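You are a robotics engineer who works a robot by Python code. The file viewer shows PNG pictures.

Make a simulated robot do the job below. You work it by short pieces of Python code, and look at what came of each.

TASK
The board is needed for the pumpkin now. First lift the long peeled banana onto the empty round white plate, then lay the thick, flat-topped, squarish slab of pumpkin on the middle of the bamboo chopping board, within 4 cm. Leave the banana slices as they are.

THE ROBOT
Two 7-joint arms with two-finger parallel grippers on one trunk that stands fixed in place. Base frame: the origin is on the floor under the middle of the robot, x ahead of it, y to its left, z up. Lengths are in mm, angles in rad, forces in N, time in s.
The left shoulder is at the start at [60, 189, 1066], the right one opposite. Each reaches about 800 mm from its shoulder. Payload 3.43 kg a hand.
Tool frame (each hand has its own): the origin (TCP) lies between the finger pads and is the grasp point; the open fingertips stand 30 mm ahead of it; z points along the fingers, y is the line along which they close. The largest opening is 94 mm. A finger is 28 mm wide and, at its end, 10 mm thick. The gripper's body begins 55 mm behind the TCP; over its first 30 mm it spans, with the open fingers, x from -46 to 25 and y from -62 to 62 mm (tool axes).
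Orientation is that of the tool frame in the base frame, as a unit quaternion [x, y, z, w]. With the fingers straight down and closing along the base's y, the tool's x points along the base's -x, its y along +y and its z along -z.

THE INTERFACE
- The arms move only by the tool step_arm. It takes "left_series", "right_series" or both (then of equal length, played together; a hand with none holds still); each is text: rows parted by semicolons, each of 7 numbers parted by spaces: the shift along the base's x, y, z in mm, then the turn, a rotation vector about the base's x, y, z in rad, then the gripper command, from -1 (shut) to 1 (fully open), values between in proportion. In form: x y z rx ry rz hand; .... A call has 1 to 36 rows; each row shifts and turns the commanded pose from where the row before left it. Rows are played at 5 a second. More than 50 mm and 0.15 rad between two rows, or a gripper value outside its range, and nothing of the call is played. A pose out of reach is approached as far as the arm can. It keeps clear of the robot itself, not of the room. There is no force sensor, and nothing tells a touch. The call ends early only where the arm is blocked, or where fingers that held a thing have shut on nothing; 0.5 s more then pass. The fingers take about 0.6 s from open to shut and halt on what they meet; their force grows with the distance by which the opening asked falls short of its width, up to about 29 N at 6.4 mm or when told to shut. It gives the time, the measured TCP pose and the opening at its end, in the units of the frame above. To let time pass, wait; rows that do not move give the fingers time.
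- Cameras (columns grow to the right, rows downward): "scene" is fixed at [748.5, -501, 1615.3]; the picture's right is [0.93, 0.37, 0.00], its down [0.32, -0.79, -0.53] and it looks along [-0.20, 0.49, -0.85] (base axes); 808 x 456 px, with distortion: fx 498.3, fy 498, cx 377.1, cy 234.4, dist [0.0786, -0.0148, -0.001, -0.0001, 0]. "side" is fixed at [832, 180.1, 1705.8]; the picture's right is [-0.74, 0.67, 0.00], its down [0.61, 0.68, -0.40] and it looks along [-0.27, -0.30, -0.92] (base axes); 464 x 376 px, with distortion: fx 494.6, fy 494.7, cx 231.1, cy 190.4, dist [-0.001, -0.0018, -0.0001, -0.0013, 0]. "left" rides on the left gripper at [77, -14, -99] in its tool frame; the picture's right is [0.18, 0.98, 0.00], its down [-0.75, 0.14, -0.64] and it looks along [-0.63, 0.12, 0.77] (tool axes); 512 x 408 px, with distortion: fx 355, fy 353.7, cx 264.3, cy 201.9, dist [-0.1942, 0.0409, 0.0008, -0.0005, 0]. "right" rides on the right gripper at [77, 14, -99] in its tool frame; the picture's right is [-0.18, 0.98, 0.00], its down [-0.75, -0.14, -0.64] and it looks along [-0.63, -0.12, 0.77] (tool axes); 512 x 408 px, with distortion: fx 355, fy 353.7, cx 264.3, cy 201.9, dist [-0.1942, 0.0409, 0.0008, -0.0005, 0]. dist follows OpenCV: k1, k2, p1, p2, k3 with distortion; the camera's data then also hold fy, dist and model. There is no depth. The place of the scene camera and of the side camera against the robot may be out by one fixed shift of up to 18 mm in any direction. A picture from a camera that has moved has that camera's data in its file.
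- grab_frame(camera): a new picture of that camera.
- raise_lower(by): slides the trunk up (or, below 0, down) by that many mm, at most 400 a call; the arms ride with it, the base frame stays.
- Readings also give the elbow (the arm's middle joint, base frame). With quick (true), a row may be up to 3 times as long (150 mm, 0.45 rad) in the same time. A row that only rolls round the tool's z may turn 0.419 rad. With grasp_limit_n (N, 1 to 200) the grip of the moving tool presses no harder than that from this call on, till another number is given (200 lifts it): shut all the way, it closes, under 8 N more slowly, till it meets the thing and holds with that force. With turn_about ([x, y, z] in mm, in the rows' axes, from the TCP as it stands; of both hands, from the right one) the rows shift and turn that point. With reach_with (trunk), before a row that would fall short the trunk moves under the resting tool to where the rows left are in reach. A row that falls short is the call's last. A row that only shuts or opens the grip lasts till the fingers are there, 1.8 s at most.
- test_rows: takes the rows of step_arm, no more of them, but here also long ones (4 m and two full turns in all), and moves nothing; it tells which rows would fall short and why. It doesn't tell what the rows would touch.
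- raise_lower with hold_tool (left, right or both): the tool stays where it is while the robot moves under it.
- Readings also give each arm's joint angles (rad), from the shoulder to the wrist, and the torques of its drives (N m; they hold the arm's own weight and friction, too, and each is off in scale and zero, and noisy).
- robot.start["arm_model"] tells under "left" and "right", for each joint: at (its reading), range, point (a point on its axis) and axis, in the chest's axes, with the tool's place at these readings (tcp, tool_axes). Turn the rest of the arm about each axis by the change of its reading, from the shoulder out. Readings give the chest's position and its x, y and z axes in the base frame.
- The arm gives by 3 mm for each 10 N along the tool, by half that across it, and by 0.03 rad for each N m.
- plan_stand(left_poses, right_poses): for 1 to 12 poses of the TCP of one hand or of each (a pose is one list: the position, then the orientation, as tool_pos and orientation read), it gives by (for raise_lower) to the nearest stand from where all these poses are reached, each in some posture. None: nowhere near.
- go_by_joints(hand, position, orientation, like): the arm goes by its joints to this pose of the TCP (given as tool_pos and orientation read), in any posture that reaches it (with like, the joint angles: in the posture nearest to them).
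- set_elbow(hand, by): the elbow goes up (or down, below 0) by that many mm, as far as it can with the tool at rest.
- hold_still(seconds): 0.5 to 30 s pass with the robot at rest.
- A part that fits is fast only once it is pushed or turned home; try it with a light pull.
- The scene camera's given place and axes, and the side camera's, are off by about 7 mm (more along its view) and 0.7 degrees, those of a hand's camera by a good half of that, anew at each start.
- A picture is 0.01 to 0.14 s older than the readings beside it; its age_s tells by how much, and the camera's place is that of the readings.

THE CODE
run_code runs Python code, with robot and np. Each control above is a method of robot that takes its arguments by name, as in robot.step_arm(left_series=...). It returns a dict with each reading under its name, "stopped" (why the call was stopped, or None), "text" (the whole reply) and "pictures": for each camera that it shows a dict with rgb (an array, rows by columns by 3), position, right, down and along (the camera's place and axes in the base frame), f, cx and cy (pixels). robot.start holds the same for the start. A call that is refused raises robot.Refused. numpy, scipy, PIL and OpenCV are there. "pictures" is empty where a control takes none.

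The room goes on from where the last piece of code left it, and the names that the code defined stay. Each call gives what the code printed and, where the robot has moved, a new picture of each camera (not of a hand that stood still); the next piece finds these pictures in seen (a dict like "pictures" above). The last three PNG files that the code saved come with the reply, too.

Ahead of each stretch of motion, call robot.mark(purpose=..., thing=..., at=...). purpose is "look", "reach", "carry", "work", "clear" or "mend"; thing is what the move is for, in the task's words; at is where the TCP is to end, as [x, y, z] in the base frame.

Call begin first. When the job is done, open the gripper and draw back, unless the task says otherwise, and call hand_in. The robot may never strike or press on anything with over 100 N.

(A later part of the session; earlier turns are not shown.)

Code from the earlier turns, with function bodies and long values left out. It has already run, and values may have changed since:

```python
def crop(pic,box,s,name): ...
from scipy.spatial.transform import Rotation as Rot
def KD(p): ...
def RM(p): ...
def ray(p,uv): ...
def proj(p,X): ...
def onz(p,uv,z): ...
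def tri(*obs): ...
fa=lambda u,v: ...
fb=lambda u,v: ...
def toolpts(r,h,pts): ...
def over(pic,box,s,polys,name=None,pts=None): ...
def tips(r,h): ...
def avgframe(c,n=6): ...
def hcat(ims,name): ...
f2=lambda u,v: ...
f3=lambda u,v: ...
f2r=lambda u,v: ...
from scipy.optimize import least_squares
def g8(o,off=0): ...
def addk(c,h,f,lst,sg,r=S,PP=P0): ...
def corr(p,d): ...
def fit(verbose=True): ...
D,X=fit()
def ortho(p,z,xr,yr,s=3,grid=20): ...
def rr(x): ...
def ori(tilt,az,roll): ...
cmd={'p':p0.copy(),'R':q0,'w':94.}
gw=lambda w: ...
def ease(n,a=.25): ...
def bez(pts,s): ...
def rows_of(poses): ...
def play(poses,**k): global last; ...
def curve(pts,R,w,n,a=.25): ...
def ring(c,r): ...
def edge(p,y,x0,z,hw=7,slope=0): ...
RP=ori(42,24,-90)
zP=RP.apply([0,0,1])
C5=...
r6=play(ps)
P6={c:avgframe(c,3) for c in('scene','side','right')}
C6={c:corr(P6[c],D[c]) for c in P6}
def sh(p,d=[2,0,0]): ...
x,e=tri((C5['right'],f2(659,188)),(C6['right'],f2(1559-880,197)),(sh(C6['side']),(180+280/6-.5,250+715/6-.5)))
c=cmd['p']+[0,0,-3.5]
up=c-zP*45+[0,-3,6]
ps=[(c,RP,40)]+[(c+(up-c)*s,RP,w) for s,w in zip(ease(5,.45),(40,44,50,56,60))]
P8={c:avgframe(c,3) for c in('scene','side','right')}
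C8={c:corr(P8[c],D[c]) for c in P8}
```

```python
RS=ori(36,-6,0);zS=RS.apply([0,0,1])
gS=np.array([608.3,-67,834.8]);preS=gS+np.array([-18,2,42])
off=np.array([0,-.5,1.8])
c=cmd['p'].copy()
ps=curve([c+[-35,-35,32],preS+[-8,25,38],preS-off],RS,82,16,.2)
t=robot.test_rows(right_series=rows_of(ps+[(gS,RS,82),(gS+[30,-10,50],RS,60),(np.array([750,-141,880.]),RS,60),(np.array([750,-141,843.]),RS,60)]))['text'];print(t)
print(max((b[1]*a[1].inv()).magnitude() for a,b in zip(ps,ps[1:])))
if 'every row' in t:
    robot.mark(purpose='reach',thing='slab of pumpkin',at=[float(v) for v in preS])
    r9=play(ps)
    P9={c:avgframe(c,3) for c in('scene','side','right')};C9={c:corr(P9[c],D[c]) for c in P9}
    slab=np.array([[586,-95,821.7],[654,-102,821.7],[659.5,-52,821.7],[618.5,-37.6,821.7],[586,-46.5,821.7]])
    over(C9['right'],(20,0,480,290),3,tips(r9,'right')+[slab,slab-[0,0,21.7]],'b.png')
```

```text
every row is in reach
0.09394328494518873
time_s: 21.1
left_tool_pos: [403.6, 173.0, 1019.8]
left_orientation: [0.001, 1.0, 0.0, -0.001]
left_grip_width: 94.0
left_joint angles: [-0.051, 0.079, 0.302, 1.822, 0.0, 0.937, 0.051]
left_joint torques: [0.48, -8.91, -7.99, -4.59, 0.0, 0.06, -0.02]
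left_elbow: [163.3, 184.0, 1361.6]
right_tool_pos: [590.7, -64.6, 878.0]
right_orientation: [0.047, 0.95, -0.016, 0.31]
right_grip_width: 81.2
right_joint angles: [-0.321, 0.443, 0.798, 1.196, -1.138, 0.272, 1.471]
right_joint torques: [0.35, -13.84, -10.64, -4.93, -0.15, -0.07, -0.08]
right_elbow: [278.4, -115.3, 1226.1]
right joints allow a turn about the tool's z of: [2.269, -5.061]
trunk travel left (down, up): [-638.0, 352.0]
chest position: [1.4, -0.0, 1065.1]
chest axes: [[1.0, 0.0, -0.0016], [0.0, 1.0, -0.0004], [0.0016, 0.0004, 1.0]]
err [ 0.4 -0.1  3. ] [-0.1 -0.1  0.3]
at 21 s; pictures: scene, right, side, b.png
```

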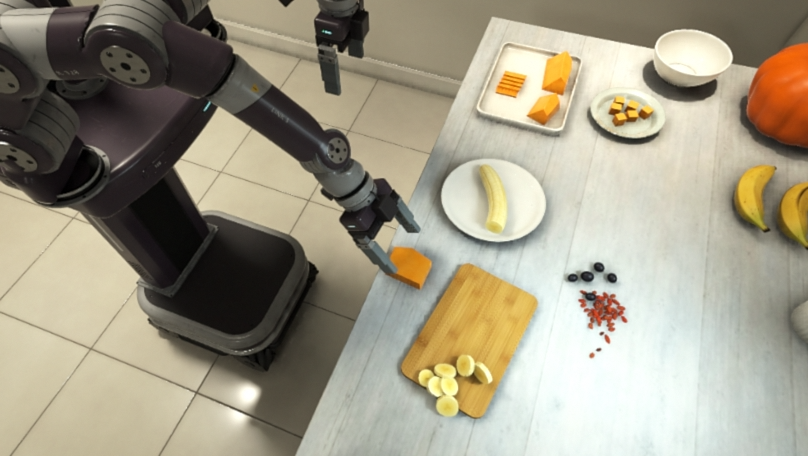

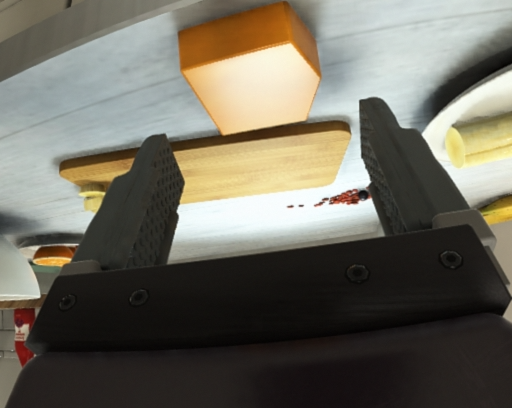

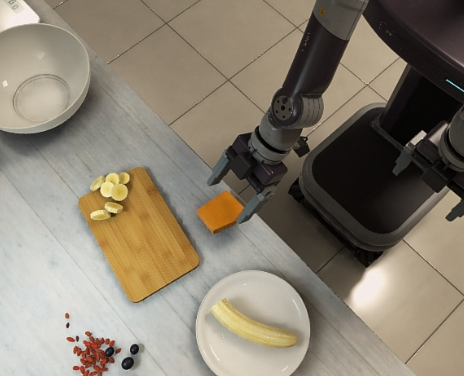

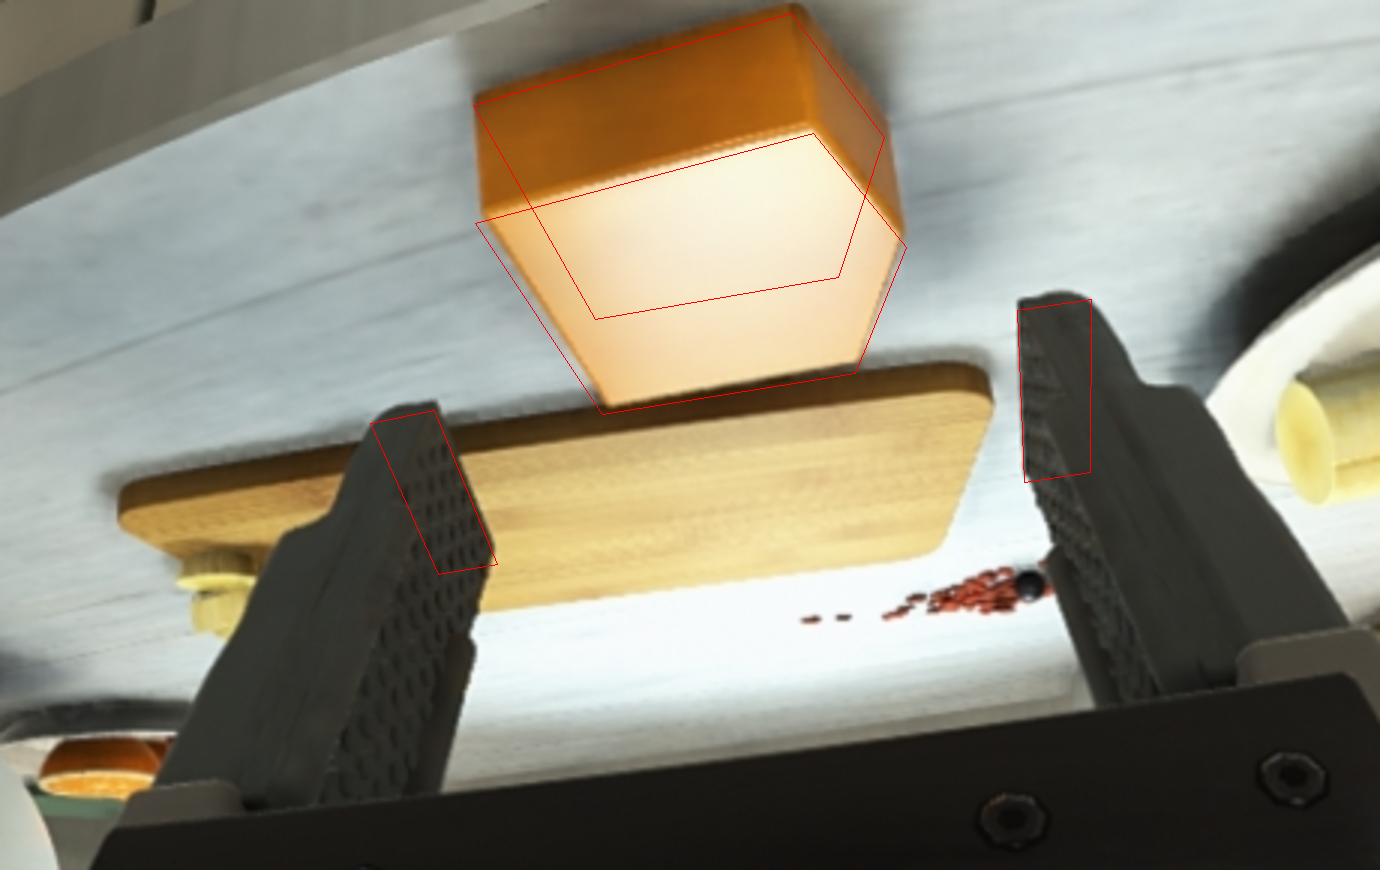

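```python
tg=gS+[-.4,.5,-2.6]
ps=curve([tg],RS,74,5,.4)+[(tg,RS,0)]
robot.mark(purpose='reach',thing='slab of pumpkin',at=[float(v) for v in gS])
r10=play(ps,grasp_limit_n=18)
P10={c:avgframe(c,3) for c in('scene','side','right')};C10={c:corr(P10[c],D[c]) for c in P10}
print(tips(r10,'right'))
hcat([over(C10['scene'],(350,210,460,310),7,[]),over(C10['side'],(175,150,285,250),7,[])],'a.png')
hcat([ortho(sh(C9[c]),826,(660,870),(-300,0)) for c in('scene','side')],'c.png')
```

```text
time_s: 23.6
left_tool_pos: [403.3, 173.0, 1020.0]
left_orientation: [0.001, 1.0, 0.0, -0.001]
left_grip_width: 94.0
left_joint angles: [-0.051, 0.079, 0.304, 1.822, 0.0, 0.937, 0.051]
left_joint torques: [0.43, -8.76, -7.8, -4.88, -0.02, 0.05, -0.03]
left_elbow: [163.3, 184.0, 1361.6]
right_tool_pos: [607.1, -67.3, 833.3]
right_orientation: [0.049, 0.949, -0.017, 0.31]
right_grip_width: 61.8
right_joint angles: [-0.305, 0.567, 0.862, 1.025, -1.204, 0.257, 1.527]
right_joint torques: [0.33, -13.9, -9.41, -4.72, -0.16, -0.32, -0.06]
right_elbow: [297.2, -115.9, 1189.5]
right joints allow a turn about the tool's z of: [2.094, -5.236]
trunk travel left (down, up): [-638.0, 352.0]
chest position: [1.2, -0.0, 1065.2]
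chest axes: [[1.0, 0.0, -0.0014], [0.0, 1.0, -0.0004], [0.0014, 0.0004, 1.0]]
err [-0.8 -0.8  1.1] [-0.1 -0.2  0.1]
[array([[639.2, -39.6, 817.3],
       [616.7, -37.3, 800.8],
       [617.7, -27.3, 800.7],
       [640.2, -29.7, 817.3]]), array([[ 632.8, -101.1,  817.4],
       [ 610.3,  -98.8,  800.9],
       [ 609.2, -108.7,  800.9],
       [ 631.7, -111. ,  817.4]])]
at 24 s; pictures: scene, right, side, a.png, c.png
```

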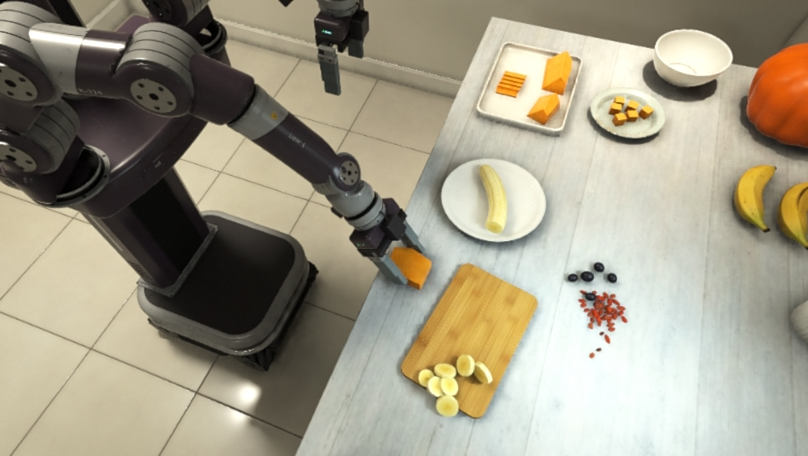

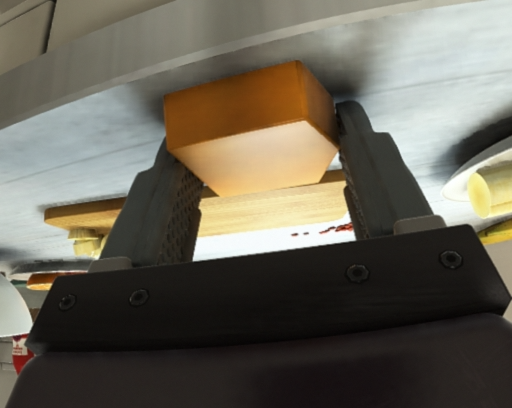

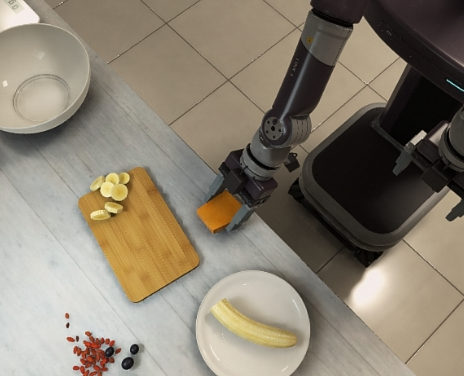

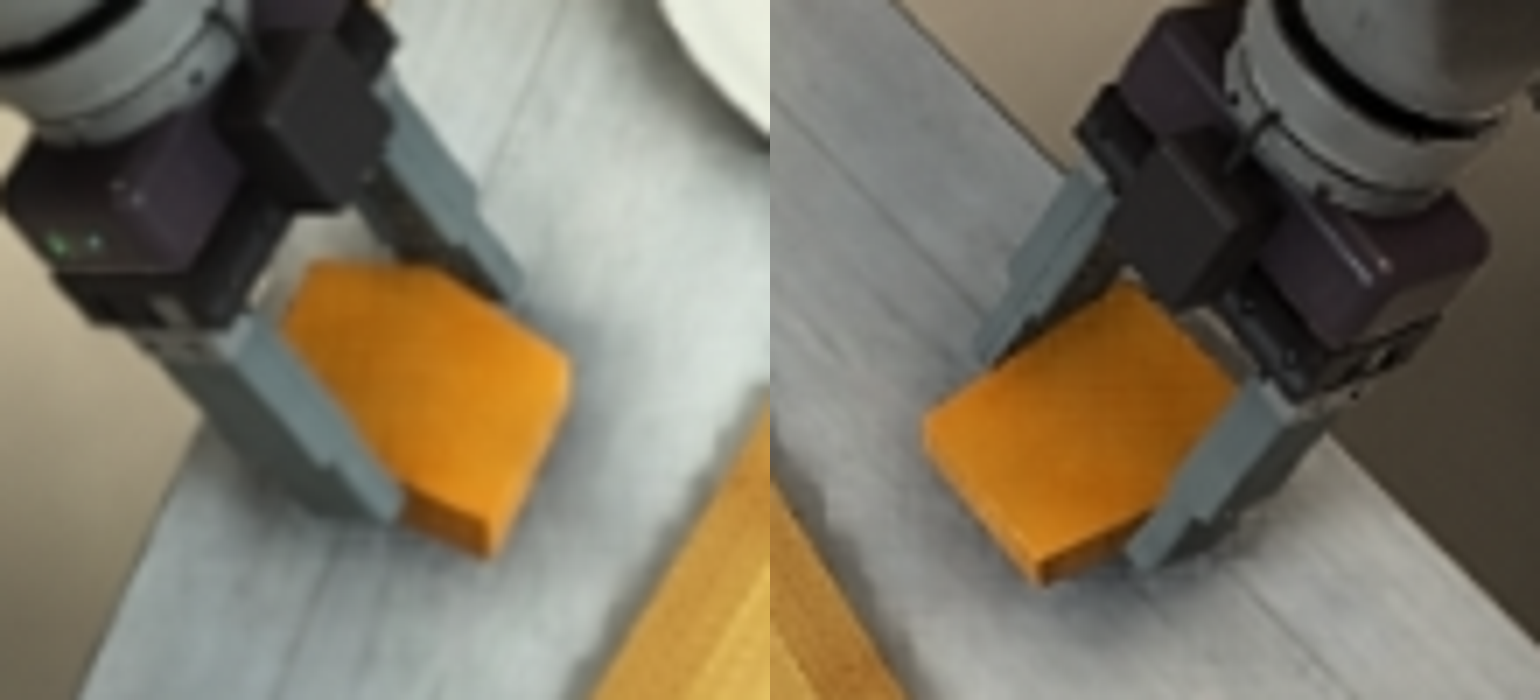

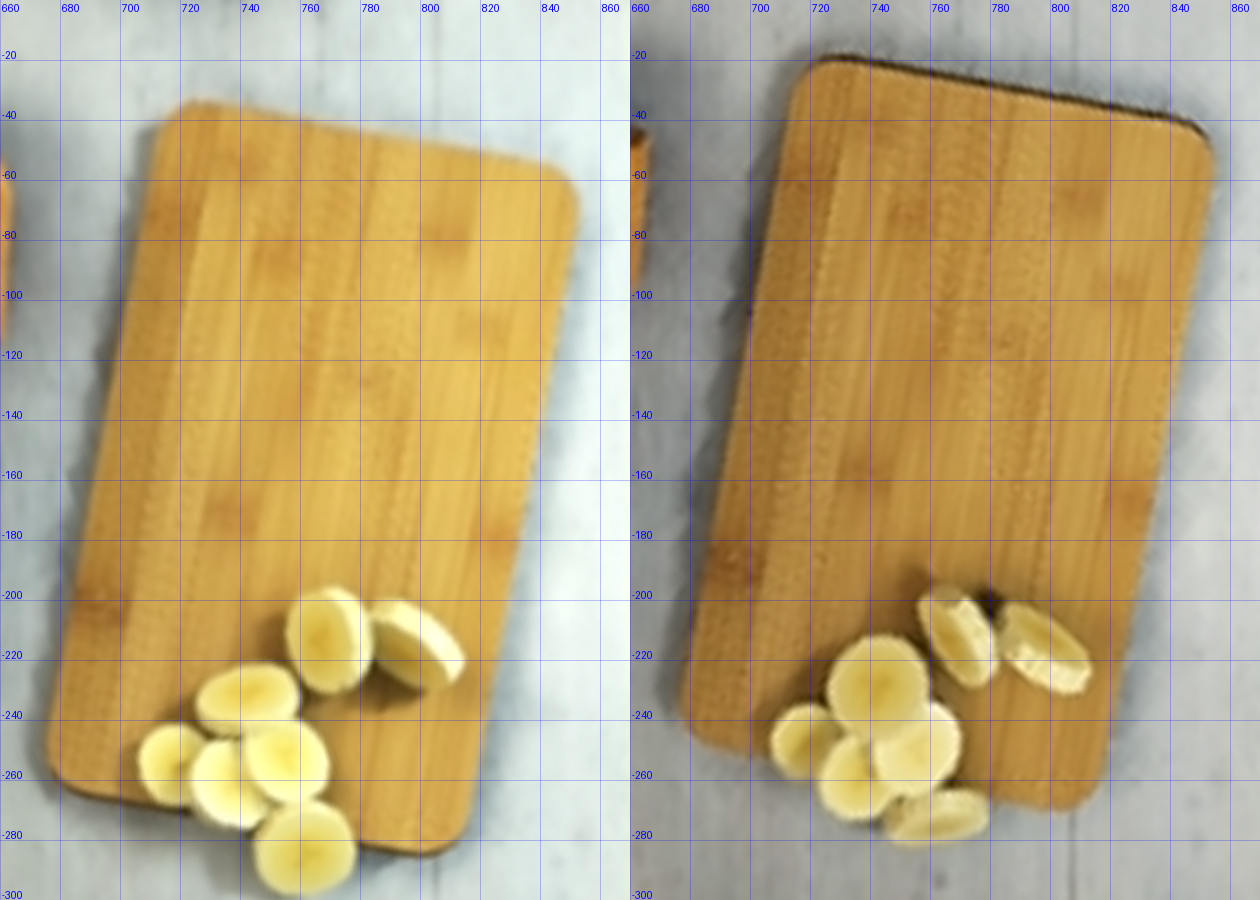

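```python
c=cmd['p'].copy();tg=np.array([751.5,-134,841.])
ps=curve([c+[0,0,48],c+[40,-20,62],tg+[-30,12,52],tg+[0,0,36],tg],RS,0,15,.3)
print(np.array([p[0] for p in ps]))
t=robot.test_rows(right_series=rows_of(ps))['text'];print(t)
if 'every row' in t:
    robot.mark(purpose='carry',thing='slab of pumpkin',at=[float(v) for v in tg])
    r11=play(ps)
    P11={c:avgframe(c,3) for c in('scene','side','right')};C11={c:corr(P11[c],D[c]) for c in P11}
    print(tips(r11,'right'))
    hcat([over(C10['right'],(40,0,440,290),2,[]),over(C11['right'],(40,0,440,290),2,[])],'b.png')
    hcat([over(C11['scene'],(395,255,545,425),5,[]),over(C11['side'],(70,160,210,310),5,[])],'a.png')
```

```text
[[ 607.9  -66.5  834.7]
 [ 608.6  -66.9  841.7]
 [ 611.4  -68.2  852. ]
 [ 618.7  -71.8  863.8]
 [ 632.9  -78.8  874.8]
 [ 651.3  -87.7  881.7]
 [ 672.1  -97.7  885. ]
 [ 693.4 -107.7  884.9]
 [ 713.3 -117.   881.7]
 [ 730.2 -124.7  875.3]
 [ 742.7 -130.2  865.9]
 [ 748.7 -132.8  856.3]
 [ 751.  -133.8  848.2]
 [ 751.5 -134.   842.9]
 [ 751.5 -134.   841. ]]
every row is in reach
time_s: 26.5
left_tool_pos: [403.6, 169.2, 1020.8]
left_orientation: [0.001, 1.0, 0.0, -0.001]
left_grip_width: 94.0
left_joint angles: [-0.051, 0.063, 0.332, 1.808, 0.0, 0.939, 0.051]
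left_joint torques: [0.63, -8.6, -8.32, -4.78, -0.03, 0.11, -0.01]
left_elbow: [162.8, 182.6, 1358.0]
right_tool_pos: [743.6, -128.5, 867.6]
right_orientation: [0.047, 0.95, -0.015, 0.308]
right_grip_width: 26.2
right_joint angles: [-0.127, 1.251, -0.024, 0.85, -0.297, 0.466, 0.452]
right_joint torques: [0.5, -19.28, -11.56, -5.93, -0.09, -0.67, -0.08]
right_elbow: [370.7, -146.8, 1135.7]
right joints allow a turn about the tool's z of: [2.618, -3.316]
trunk travel left (down, up): [-638.0, 352.0]
chest position: [2.9, -0.4, 1065.2]
chest axes: [[1.0, 0.0, -0.0023], [0.0, 1.0, -0.0002], [0.0023, 0.0002, 1.0]]
stopped in row 11 (right hand): the held thing left the tool; the commanded pose is now the measured one
err [-7.9  5.5 26.6] [0.  0.1 0.3]
[array([[ 773.7, -118.3,  851.5],
       [ 751.1, -116.1,  835.1],
       [ 752.1, -106.1,  835.1],
       [ 774.7, -108.4,  851.5]]), array([[ 771.1, -144.4,  851.5],
       [ 748.5, -142.1,  835.1],
       [ 747.6, -152.1,  835.1],
       [ 770.1, -154.3,  851.5]])]
at 27 s; pictures: scene, right, side, b.png, a.png
```

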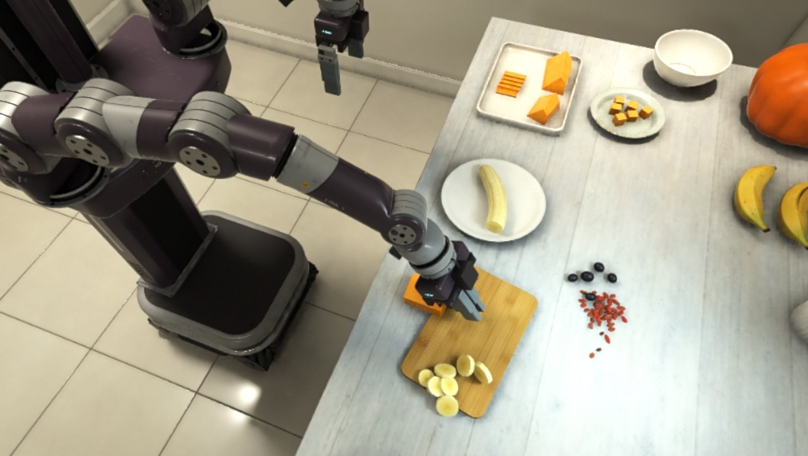

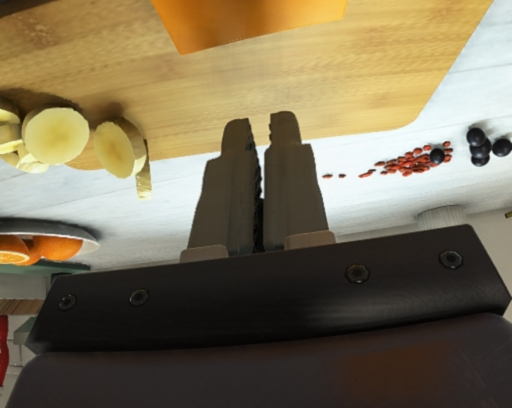

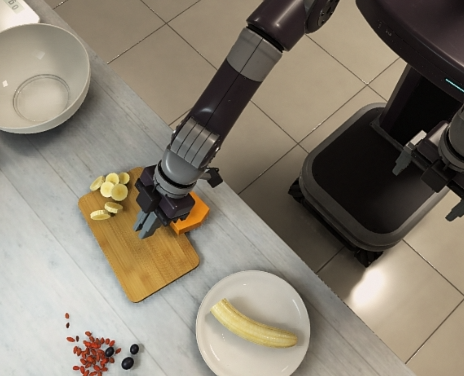

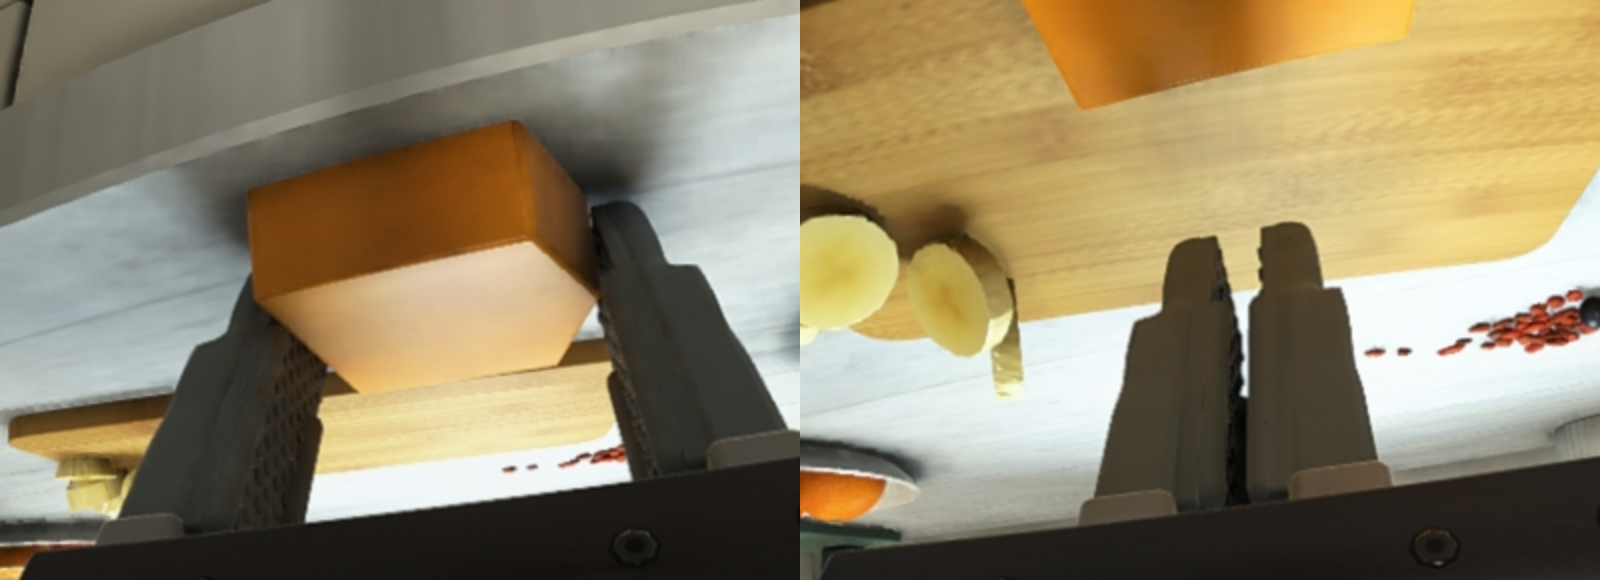

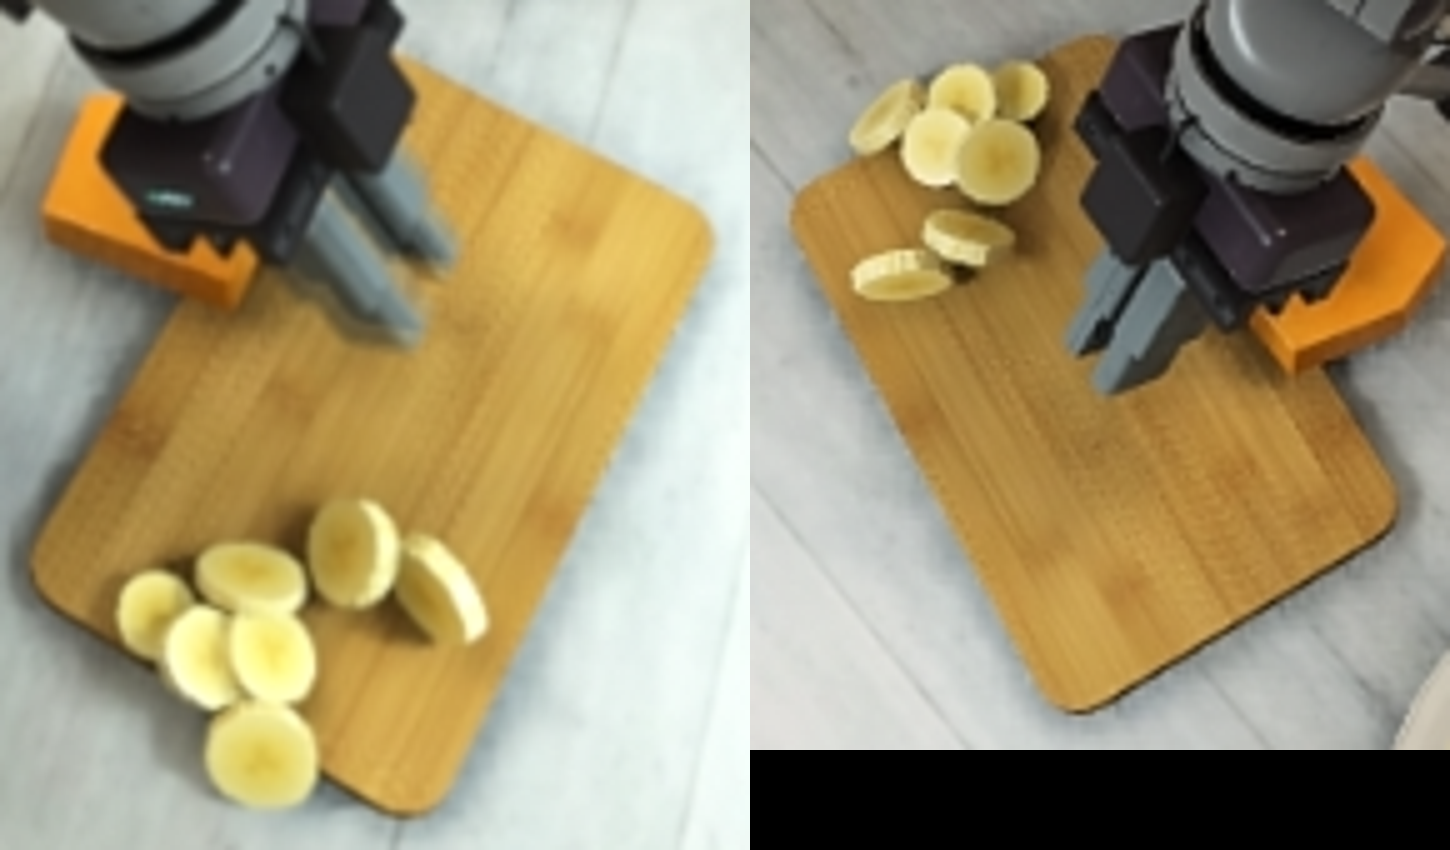

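```python
cmd['p']=np.array(r11['right_tool_pos']);cmd['R']=Rot.from_quat(r11['right_orientation']);cmd['w']=0
P12={c:avgframe(c,4) for c in('scene','side','right')};C12={c:corr(P12[c],D[c]) for c in P12}
hcat([over(C12['scene'],(390,255,480,335),10,[]),over(C12['side'],(145,170,225,250),10,[])],'a.png')
over(C10['right'],(110,40,410,240),5,tips(r10,'right')+[slab,slab-[0,0,21.7]],'b.png')
over(C12['right'],(0,0,512,280),3,[],'c.png')
```

```text
at 27 s; pictures: a.png, b.png, c.png
```

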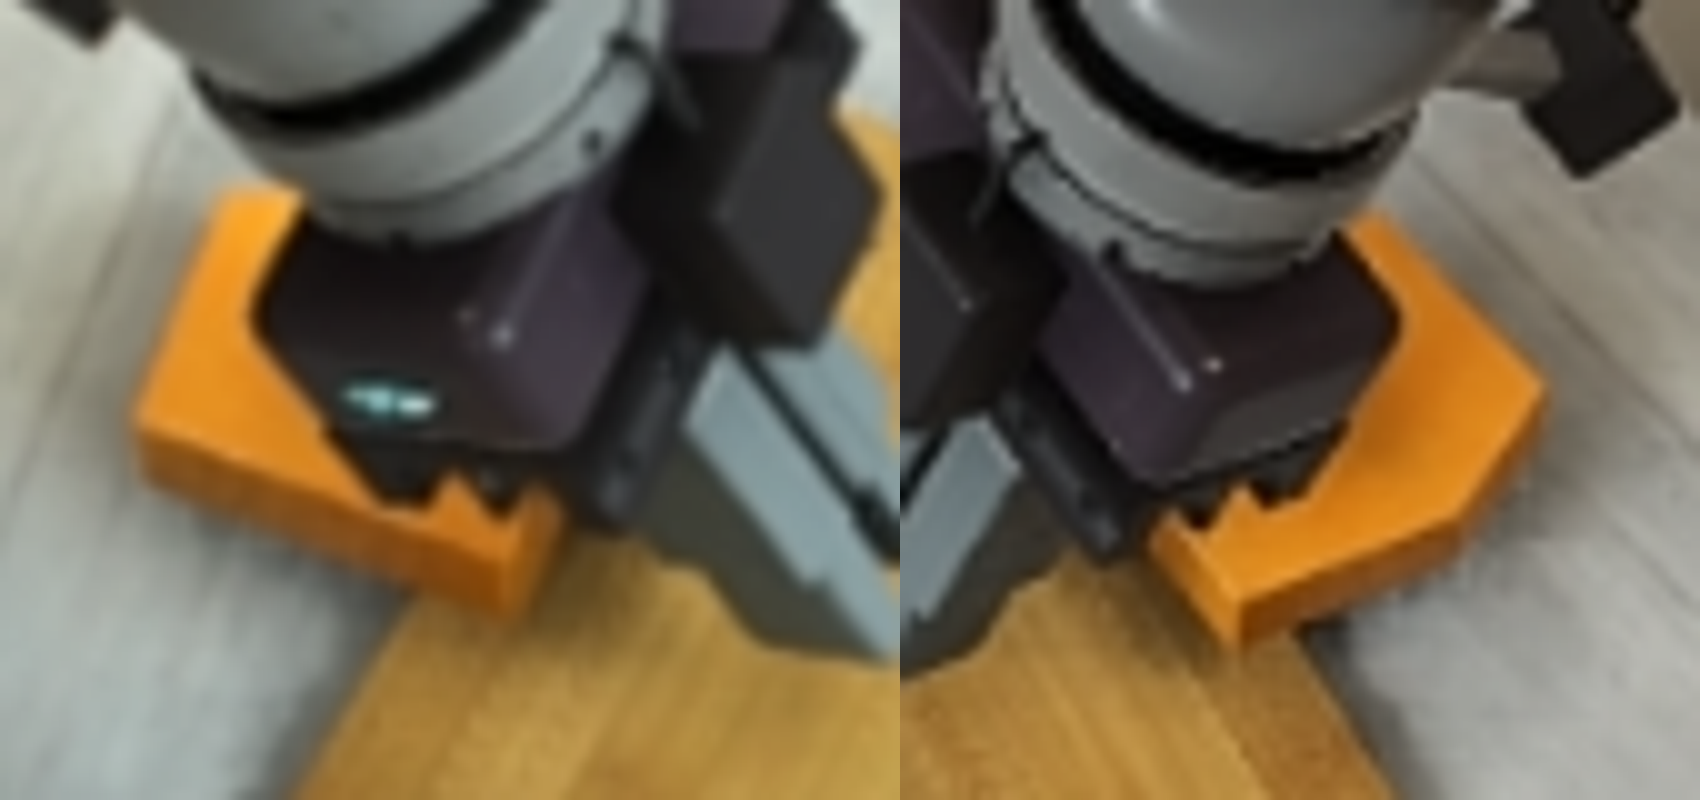

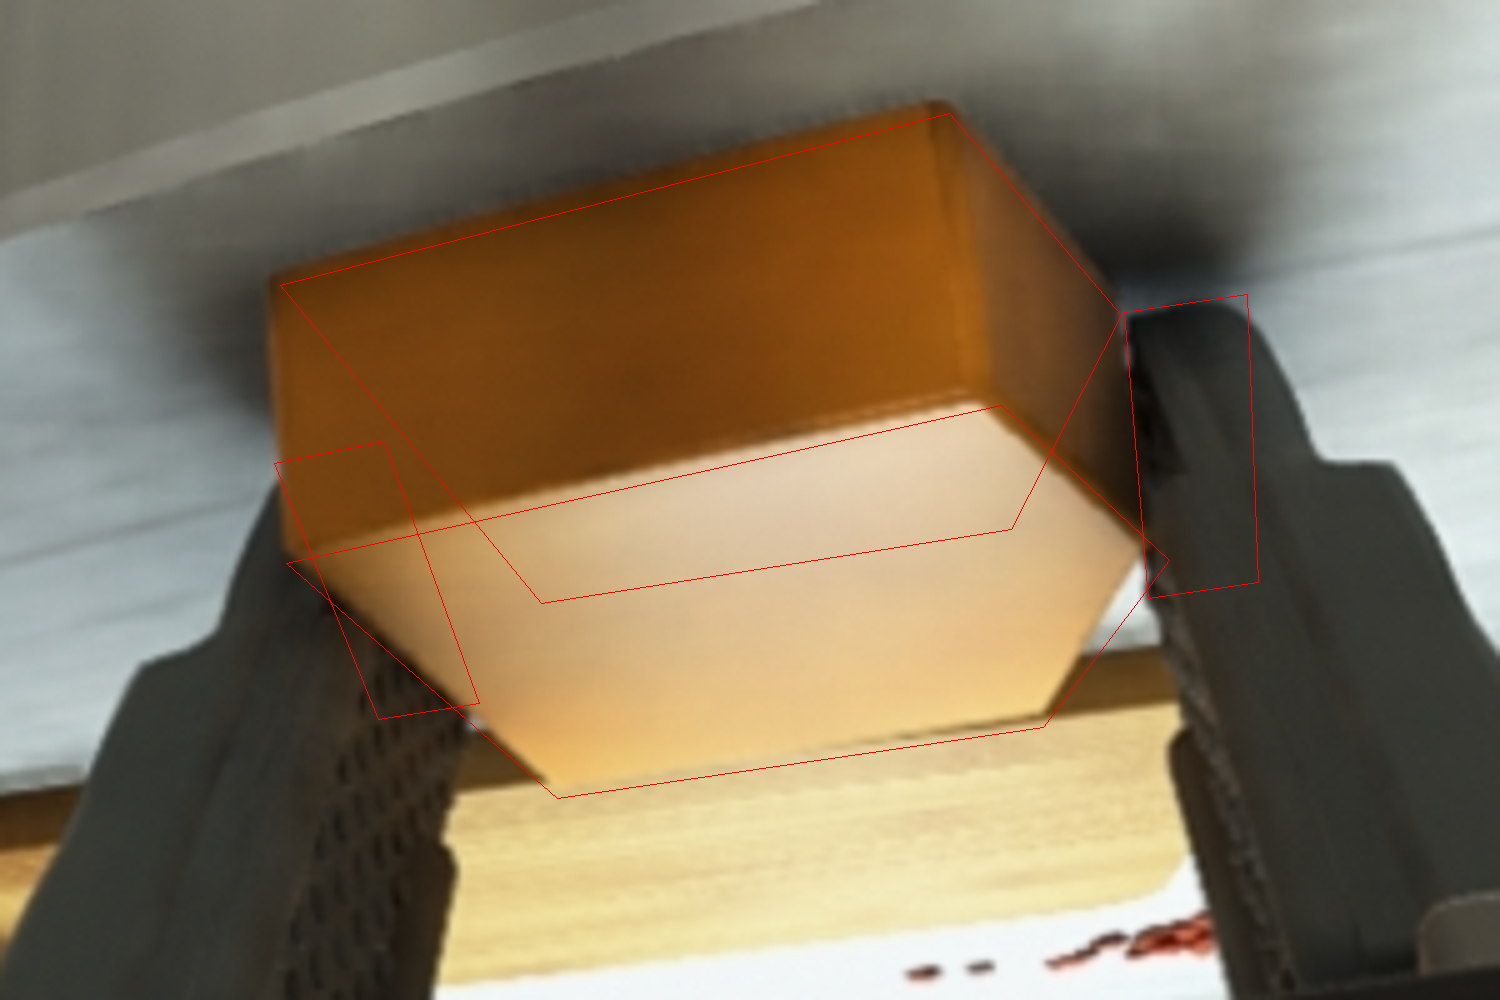

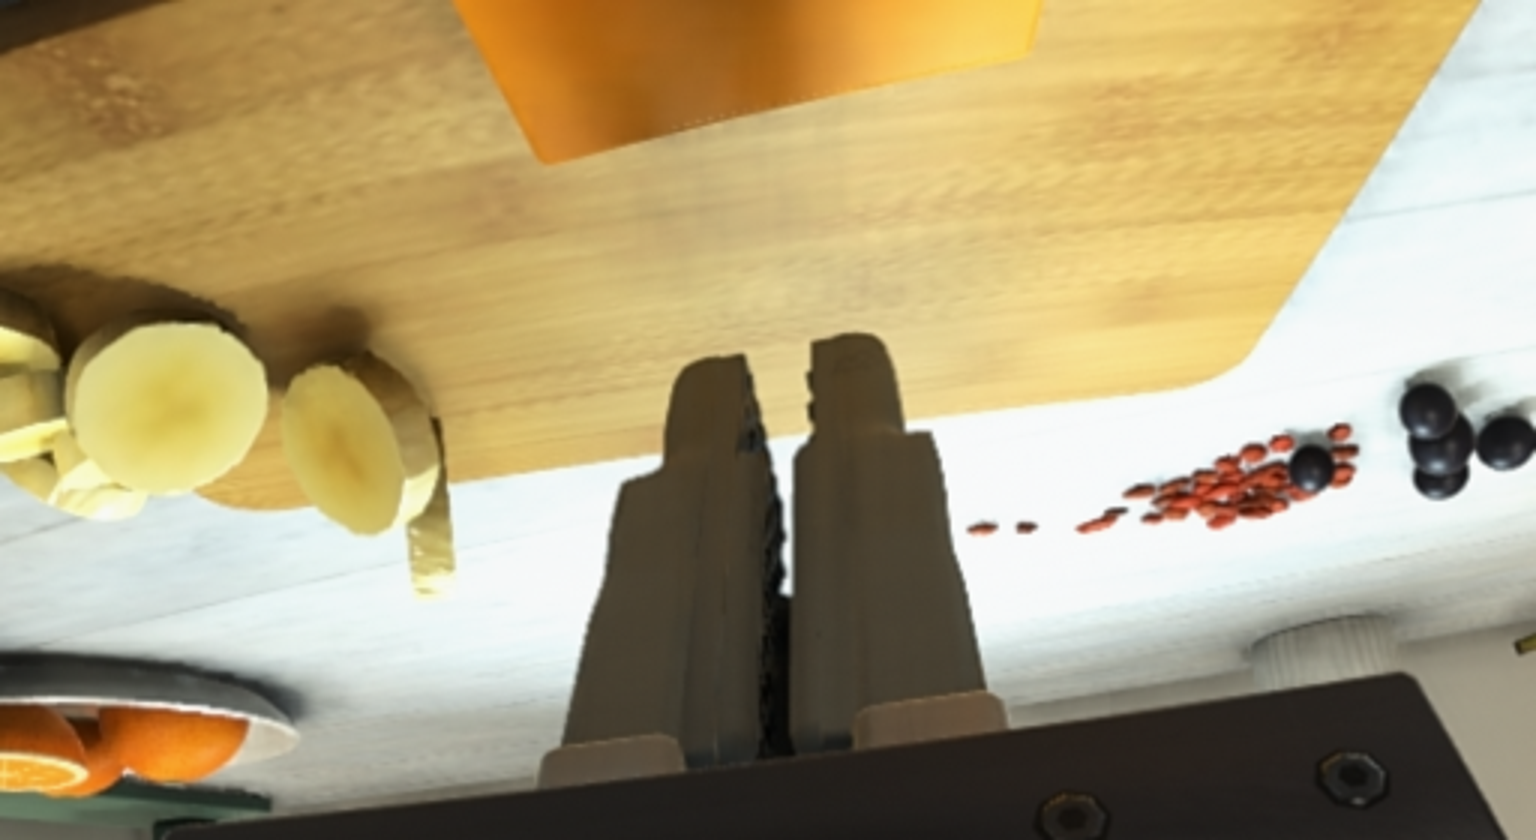

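```python
h5=lambda u,v:(110+u/5-.5,40+v/5-.5); h3=lambda u,v:(20+u/3-.5,v/3-.5)
for n,a,b in [('Ab',(476,97),(272,278)),('Eb',(800,3),(942,99)),('Db',(887,125),(1118,293)),('A',(485,215),(286,548)),('E',(812,125),(980,397)),('D',(905,235),(1146,545)),('C',(858,361),(1046,713)),('B',(609,406),(550,785))]:
    z=800 if 'b' in n else 821
    print(n,onz(C9['right'],h3(*a),z),onz(C10['right'],h5(*b),z),tri((C9['right'],h3(*a)),(C10['right'],h5(*b)))[0])
s10=lambda u,v:(390+u/10-.5,255+v/10-.5); d10=lambda u,v:(145+(u-900)/10-.5,170+v/10-.5)
M=dict(zip('ABCDE',slab));M.update({k+'b':v-[0,0,21.7] for k,v in zip('ABCDE',slab)})
sc,sd_=sh(C12['scene'],[1,0,0]),sh(C12['side'],[1,0,0])
ob=[('A',sc,s10(134,418)),('E',sc,s10(222,192)),('B',sc,s10(503,560)),('Bb',sc,s10(510,625)),('Ab',sc,s10(143,477)),
('A',sd_,d10(1372,208)),('E',sd_,d10(1548,383)),('D',sd_,d10(1455,517)),('C',sd_,d10(1238,601)),('Cb',sd_,d10(1236,650)),('Db',sd_,d10(1458,555)),
('B',C12['right'],f3(545,165)),('C',C12['right'],f3(1032,56))]
cen=np.array([621.7,-71.5,811])
def tf(x,p): return Rot.from_rotvec(x[3:]).apply(p-cen)+x[:3]
s=least_squares(lambda x:np.concatenate([(proj(p,tf(x,M[k]))[0]-uv)/(3 if p is C12['right'] else 1) for k,p,uv in ob]),[672,-97,816,0,-.15,0])
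xs=s.x;print(xs[:3],np.degrees(xs[3:]),s.fun)
for k in M: print(k,tf(xs,M[k]))
```

```text
Ab [584.6 -93.9 800. ] [584.8 -95.1 800. ] [582.  -93.1 802.2]
Eb [584.4 -44.9 800. ] [584.3 -46.7 800. ] [584.4 -45.8 800. ]
Db [615.5 -36.7 800. ] [614.6 -37.6 800. ] [617.8 -37.1 798.2]
A [585.7 -93.3 821. ] [585.2 -94.6 821. ] [584.2 -93.3 821.8]
E [585.1 -46.4 821. ] [585.7 -47.7 821. ] [584.  -47.  821.9]
D [616.1 -37.5 821. ] [616.1 -39.2 821. ] [616.4 -38.3 820.8]
C [655.9 -50.8 821. ] [657.  -51.4 821. ] [654.5 -50.9 821.7]
B [ 652.3 -100.   821. ] [ 651.1 -101.6  821. ] [ 651.5 -100.7  821.1]
[ 672.4 -113.3  816.9] [-1.8 -5.9  1.6] [ 0.   0.2 -0.1 -0.3  0.2  0.2 -0.5 -0.5 -0.1  0.3  0.2 -0.2 -0.1 -0.4
 -0.3  0.1 -0.3  0.2  0.  -0.5 -1.   0.6 -0.2 -0.2  0.7 -0.1]
A [ 636.4 -137.5  824.7]
B [ 704.2 -142.5  831.9]
C [708.3 -92.4 830.8]
D [667.2 -79.2 826.1]
E [635.1 -89.  823.1]
Ab [ 638.6 -138.1  803.1]
Bb [ 706.4 -143.1  810.3]
Cb [710.6 -93.  809.2]
Db [669.4 -79.8 804.5]
Eb [637.4 -89.7 801.5]
at 27 s; pictures: none, as the robot has not moved
```

```python
RS2=ori(38.5,-4.1,0);gS2=np.array([654.8,-108.6,835.2]);pre2=gS2+[-2,0,30]
c=cmd['p'].copy()
ps=curve([c+[-25,10,18],pre2+[0,0,28],pre2-[0,0,1.5]],RS2,80,9,.35)
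ps=[(p,R,w) for (p,R,_),w in zip(ps,(20,38,56,72,80,80,80,80,80))]
print(np.array([p[0] for p in ps]))
t=robot.test_rows(right_series=rows_of(ps+[(gS2,RS2,80),(np.array([750,-134,850.]),ori(32.5,-6,0),60),(np.array([750,-134,839.]),ori(32.5,-6,0),60)]))['text'];print(t)
if 'every row' in t:
    robot.mark(purpose='mend',thing='slab of pumpkin',at=[float(v) for v in pre2])
    r13=play(ps,grasp_limit_n=200)
    P13={c:avgframe(c,3) for c in('scene','side','right')};C13={c:corr(P13[c],D[c]) for c in P13}
    sl=[tf(xs,slab),tf(xs,slab-[0,0,21.7])]
    over(C13['right'],(20,0,480,290),3,tips(r13,'right')+sl,'b.png')
    hcat([over(C13['scene'],(380,235,480,335),8,[]),over(C13['side'],(140,150,240,250),8,[])],'a.png')
```

```text
[[ 741.5 -127.7  869. ]
 [ 734.2 -125.3  873.1]
 [ 719.6 -121.3  878.5]
 [ 699.1 -116.8  882.7]
 [ 679.1 -113.   883.2]
 [ 663.  -110.2  879.1]
 [ 655.  -108.9  872. ]
 [ 652.9 -108.6  866. ]
 [ 652.8 -108.6  863.7]]
every row is in reach
time_s: 29.3
left_tool_pos: [403.7, 169.2, 1020.8]
left_orientation: [0.001, 1.0, 0.0, -0.001]
left_grip_width: 94.0
left_joint angles: [-0.051, 0.065, 0.332, 1.806, 0.0, 0.941, 0.051]
left_joint torques: [0.55, -9.51, -8.08, -4.46, -0.04, 0.02, -0.01]
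left_elbow: [162.8, 182.6, 1358.0]
right_tool_pos: [651.0, -107.6, 864.6]
right_orientation: [0.034, 0.944, -0.012, 0.328]
right_grip_width: 79.9
right_joint angles: [-0.19, 0.681, 0.604, 1.114, -1.07, 0.183, 1.272]
right_joint torques: [0.24, -15.89, -11.13, -5.0, 0.0, -0.16, -0.12]
right_elbow: [315.2, -139.2, 1200.7]
right joints allow a turn about the tool's z of: [2.443, -4.887]
trunk travel left (down, up): [-638.0, 352.0]
chest position: [2.6, -0.3, 1065.2]
chest axes: [[1.0, 0.0, -0.002], [0.0, 1.0, -0.0002], [0.002, 0.0002, 1.0]]
err [-1.8  1.   0.9] [-0.   0.2 -0. ]
at 29 s; pictures: scene, right, side, b.png, a.png
```

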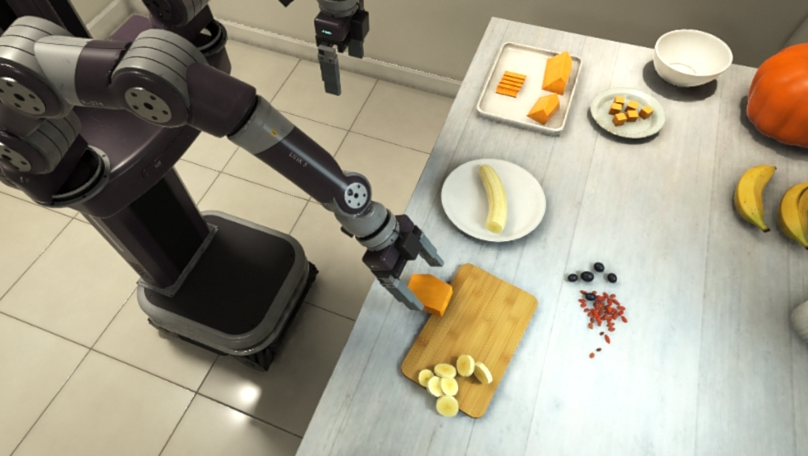

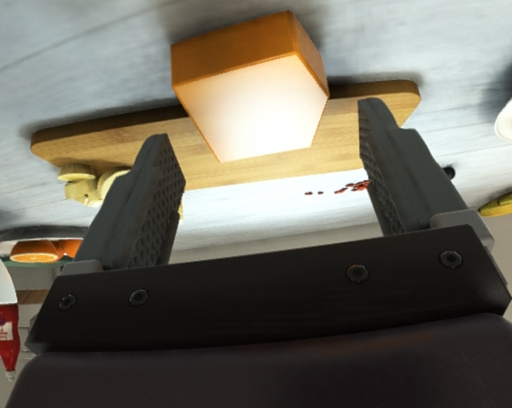

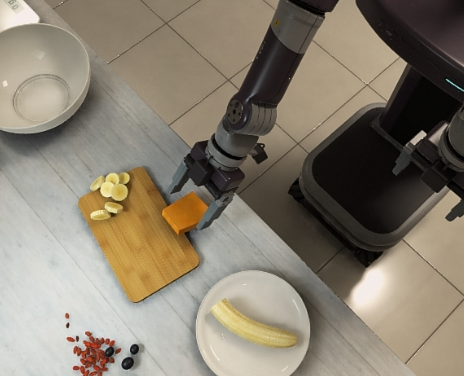

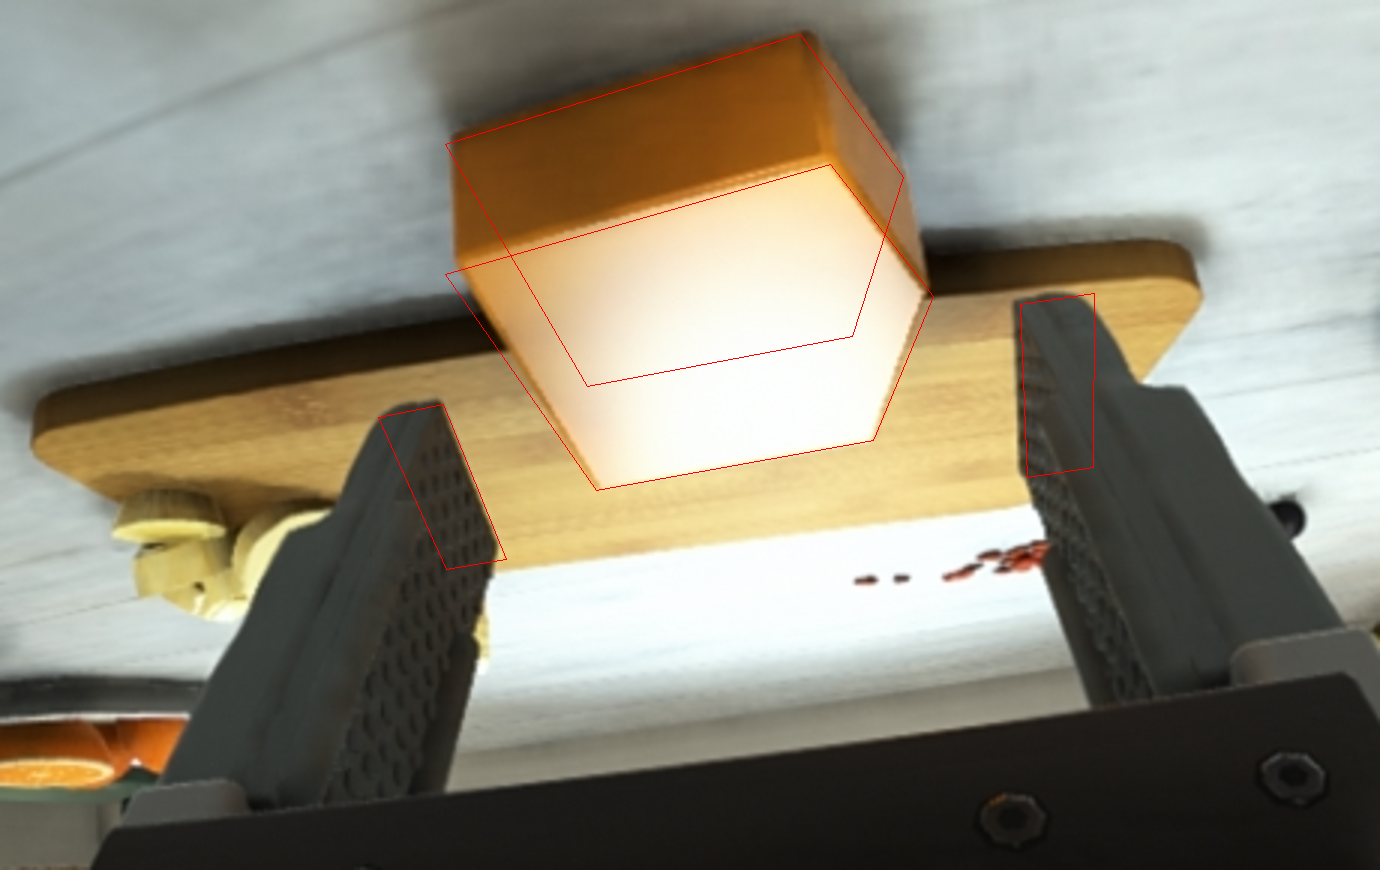

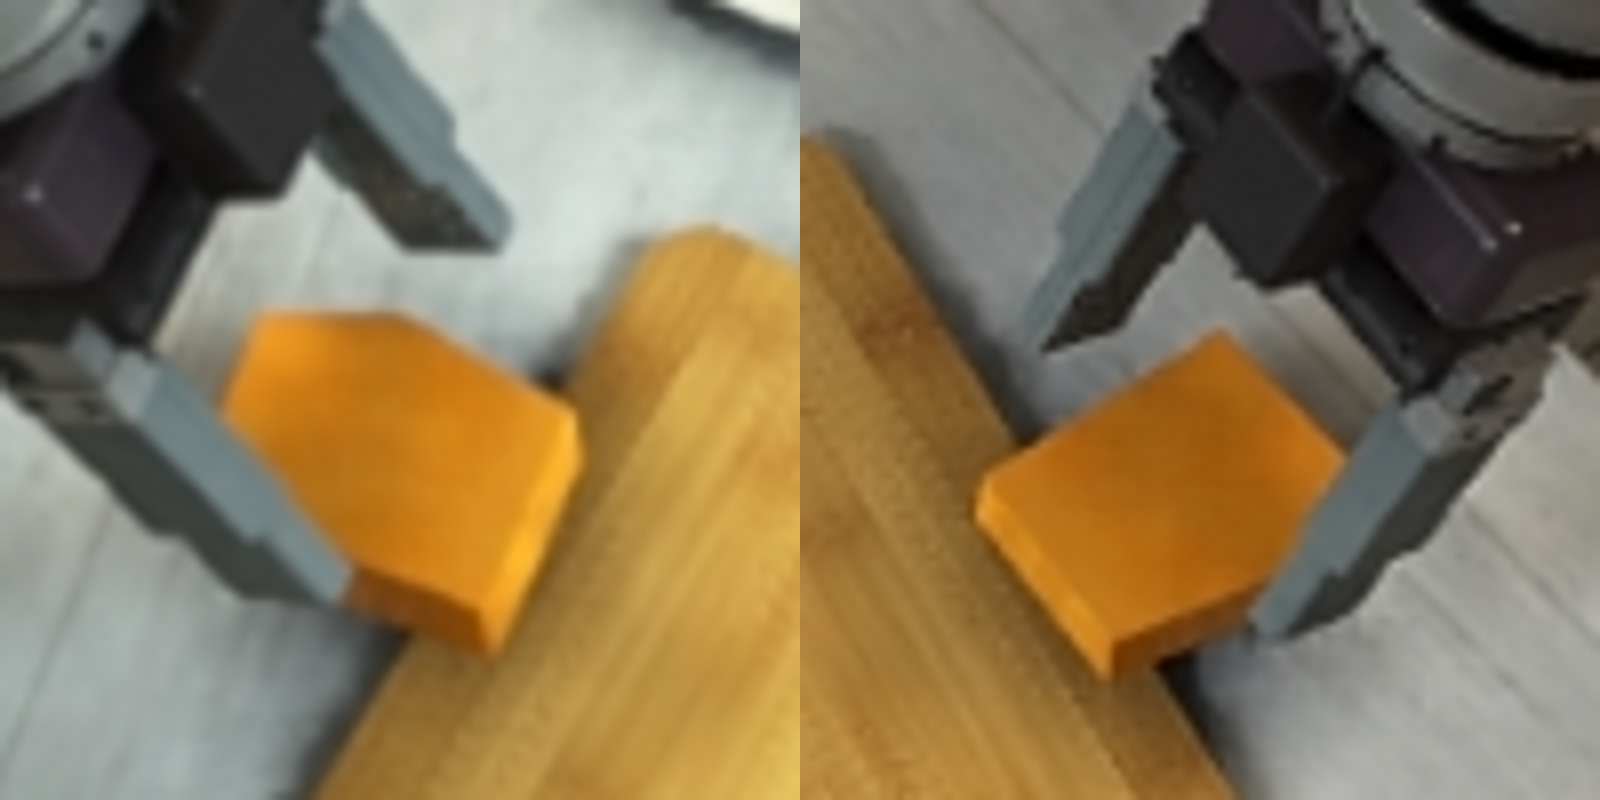

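```python
M={'A':[585.2,-93.4,821.3],'B':[652,-100.3,821.3],'C':[656.3,-50.7,821.3],'D':[616.1,-37.8,821.3],'E':[585.2,-46.5,821.3],
'Ab':[584.6,-93.9,800],'Bb':[653,-100.9,800],'Cb':[657.4,-50,800],'Db':[615.8,-36.7,800],'Eb':[584.4,-45.2,800]}
M={k:np.array(v) for k,v in M.items()};cen=np.array([620,-71,810.6])
a8=g8((380,235));b8=g8((140,150),800);H=C13['right']
ob=[('Ab',H,h3(452,136)),('Eb',H,h3(810,31)),('A',H,h3(457,265)),('E',H,h3(828,155)),('D',H,h3(929,288)),('C',H,h3(874,440)),('B',H,h3(598,490)),
('E','scene',a8(258,314)),('D','scene',a8(403,313)),('C','scene',a8(575,408)),('B','scene',a8(481,600)),('Bb','scene',a8(492,660)),
('A','side',b8(1221,327)),('B','side',b8(981,482)),('C','side',b8(1110,638)),('Cb','side',b8(1107,682))]
def rs_(x): return np.concatenate([(proj(H if p is H else sh(C13[p],[x[6],x[7],0]),tf(x[:6],M[k]))[0]-uv)/(2 if p is H else 1) for k,p,uv in ob]+[x[6:]/3])
s=least_squares(rs_,list(xs)+[0,0]);xs=s.x[:6];print(s.x[:3],np.degrees(xs[3:]),s.x[6:],s.fun)
W={k:tf(xs,M[k]) for k in M}
for k in M: print(k,W[k])
print(np.degrees(np.arctan2(*(W['B']-W['A'])[1::-1])))
T=tips(r13,'right')
hcat([over(C13['scene'],(380,235,480,335),8,T),over(C13['side'],(140,150,240,250),8,T)],'a.png')
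```

```text
[ 671.7 -113.2  816.9] [-2.  -7.7  1.1] [-0.3  0.2] [-0.1  0.3 -0.1 -0.6 -0.2 -0.3  0.1  0.4 -0.1  0.5  0.3 -0.1  0.2  0.2
  0.6  0.3  0.6  0.6 -0.7  0.5  0.3  0.5 -0.2 -0.7 -0.1  0.8  0.7 -0.3
  0.4  0.2  0.3 -0.5 -0.1  0.1]
A [ 636.1 -135.9  823.6]
B [ 702.4 -141.5  832.8]
C [705.9 -91.8 831.6]
D [665.8 -79.7 825.8]
E [635.3 -89.1 821.9]
Ab [ 638.4 -137.1  802.4]
Bb [ 706.3 -142.7  811.9]
Cb [709.8 -91.8 810.6]
Db [668.4 -79.3 804.6]
Eb [637.4 -88.5 800.7]
-4.759037653855435
at 29 s; pictures: a.png
```

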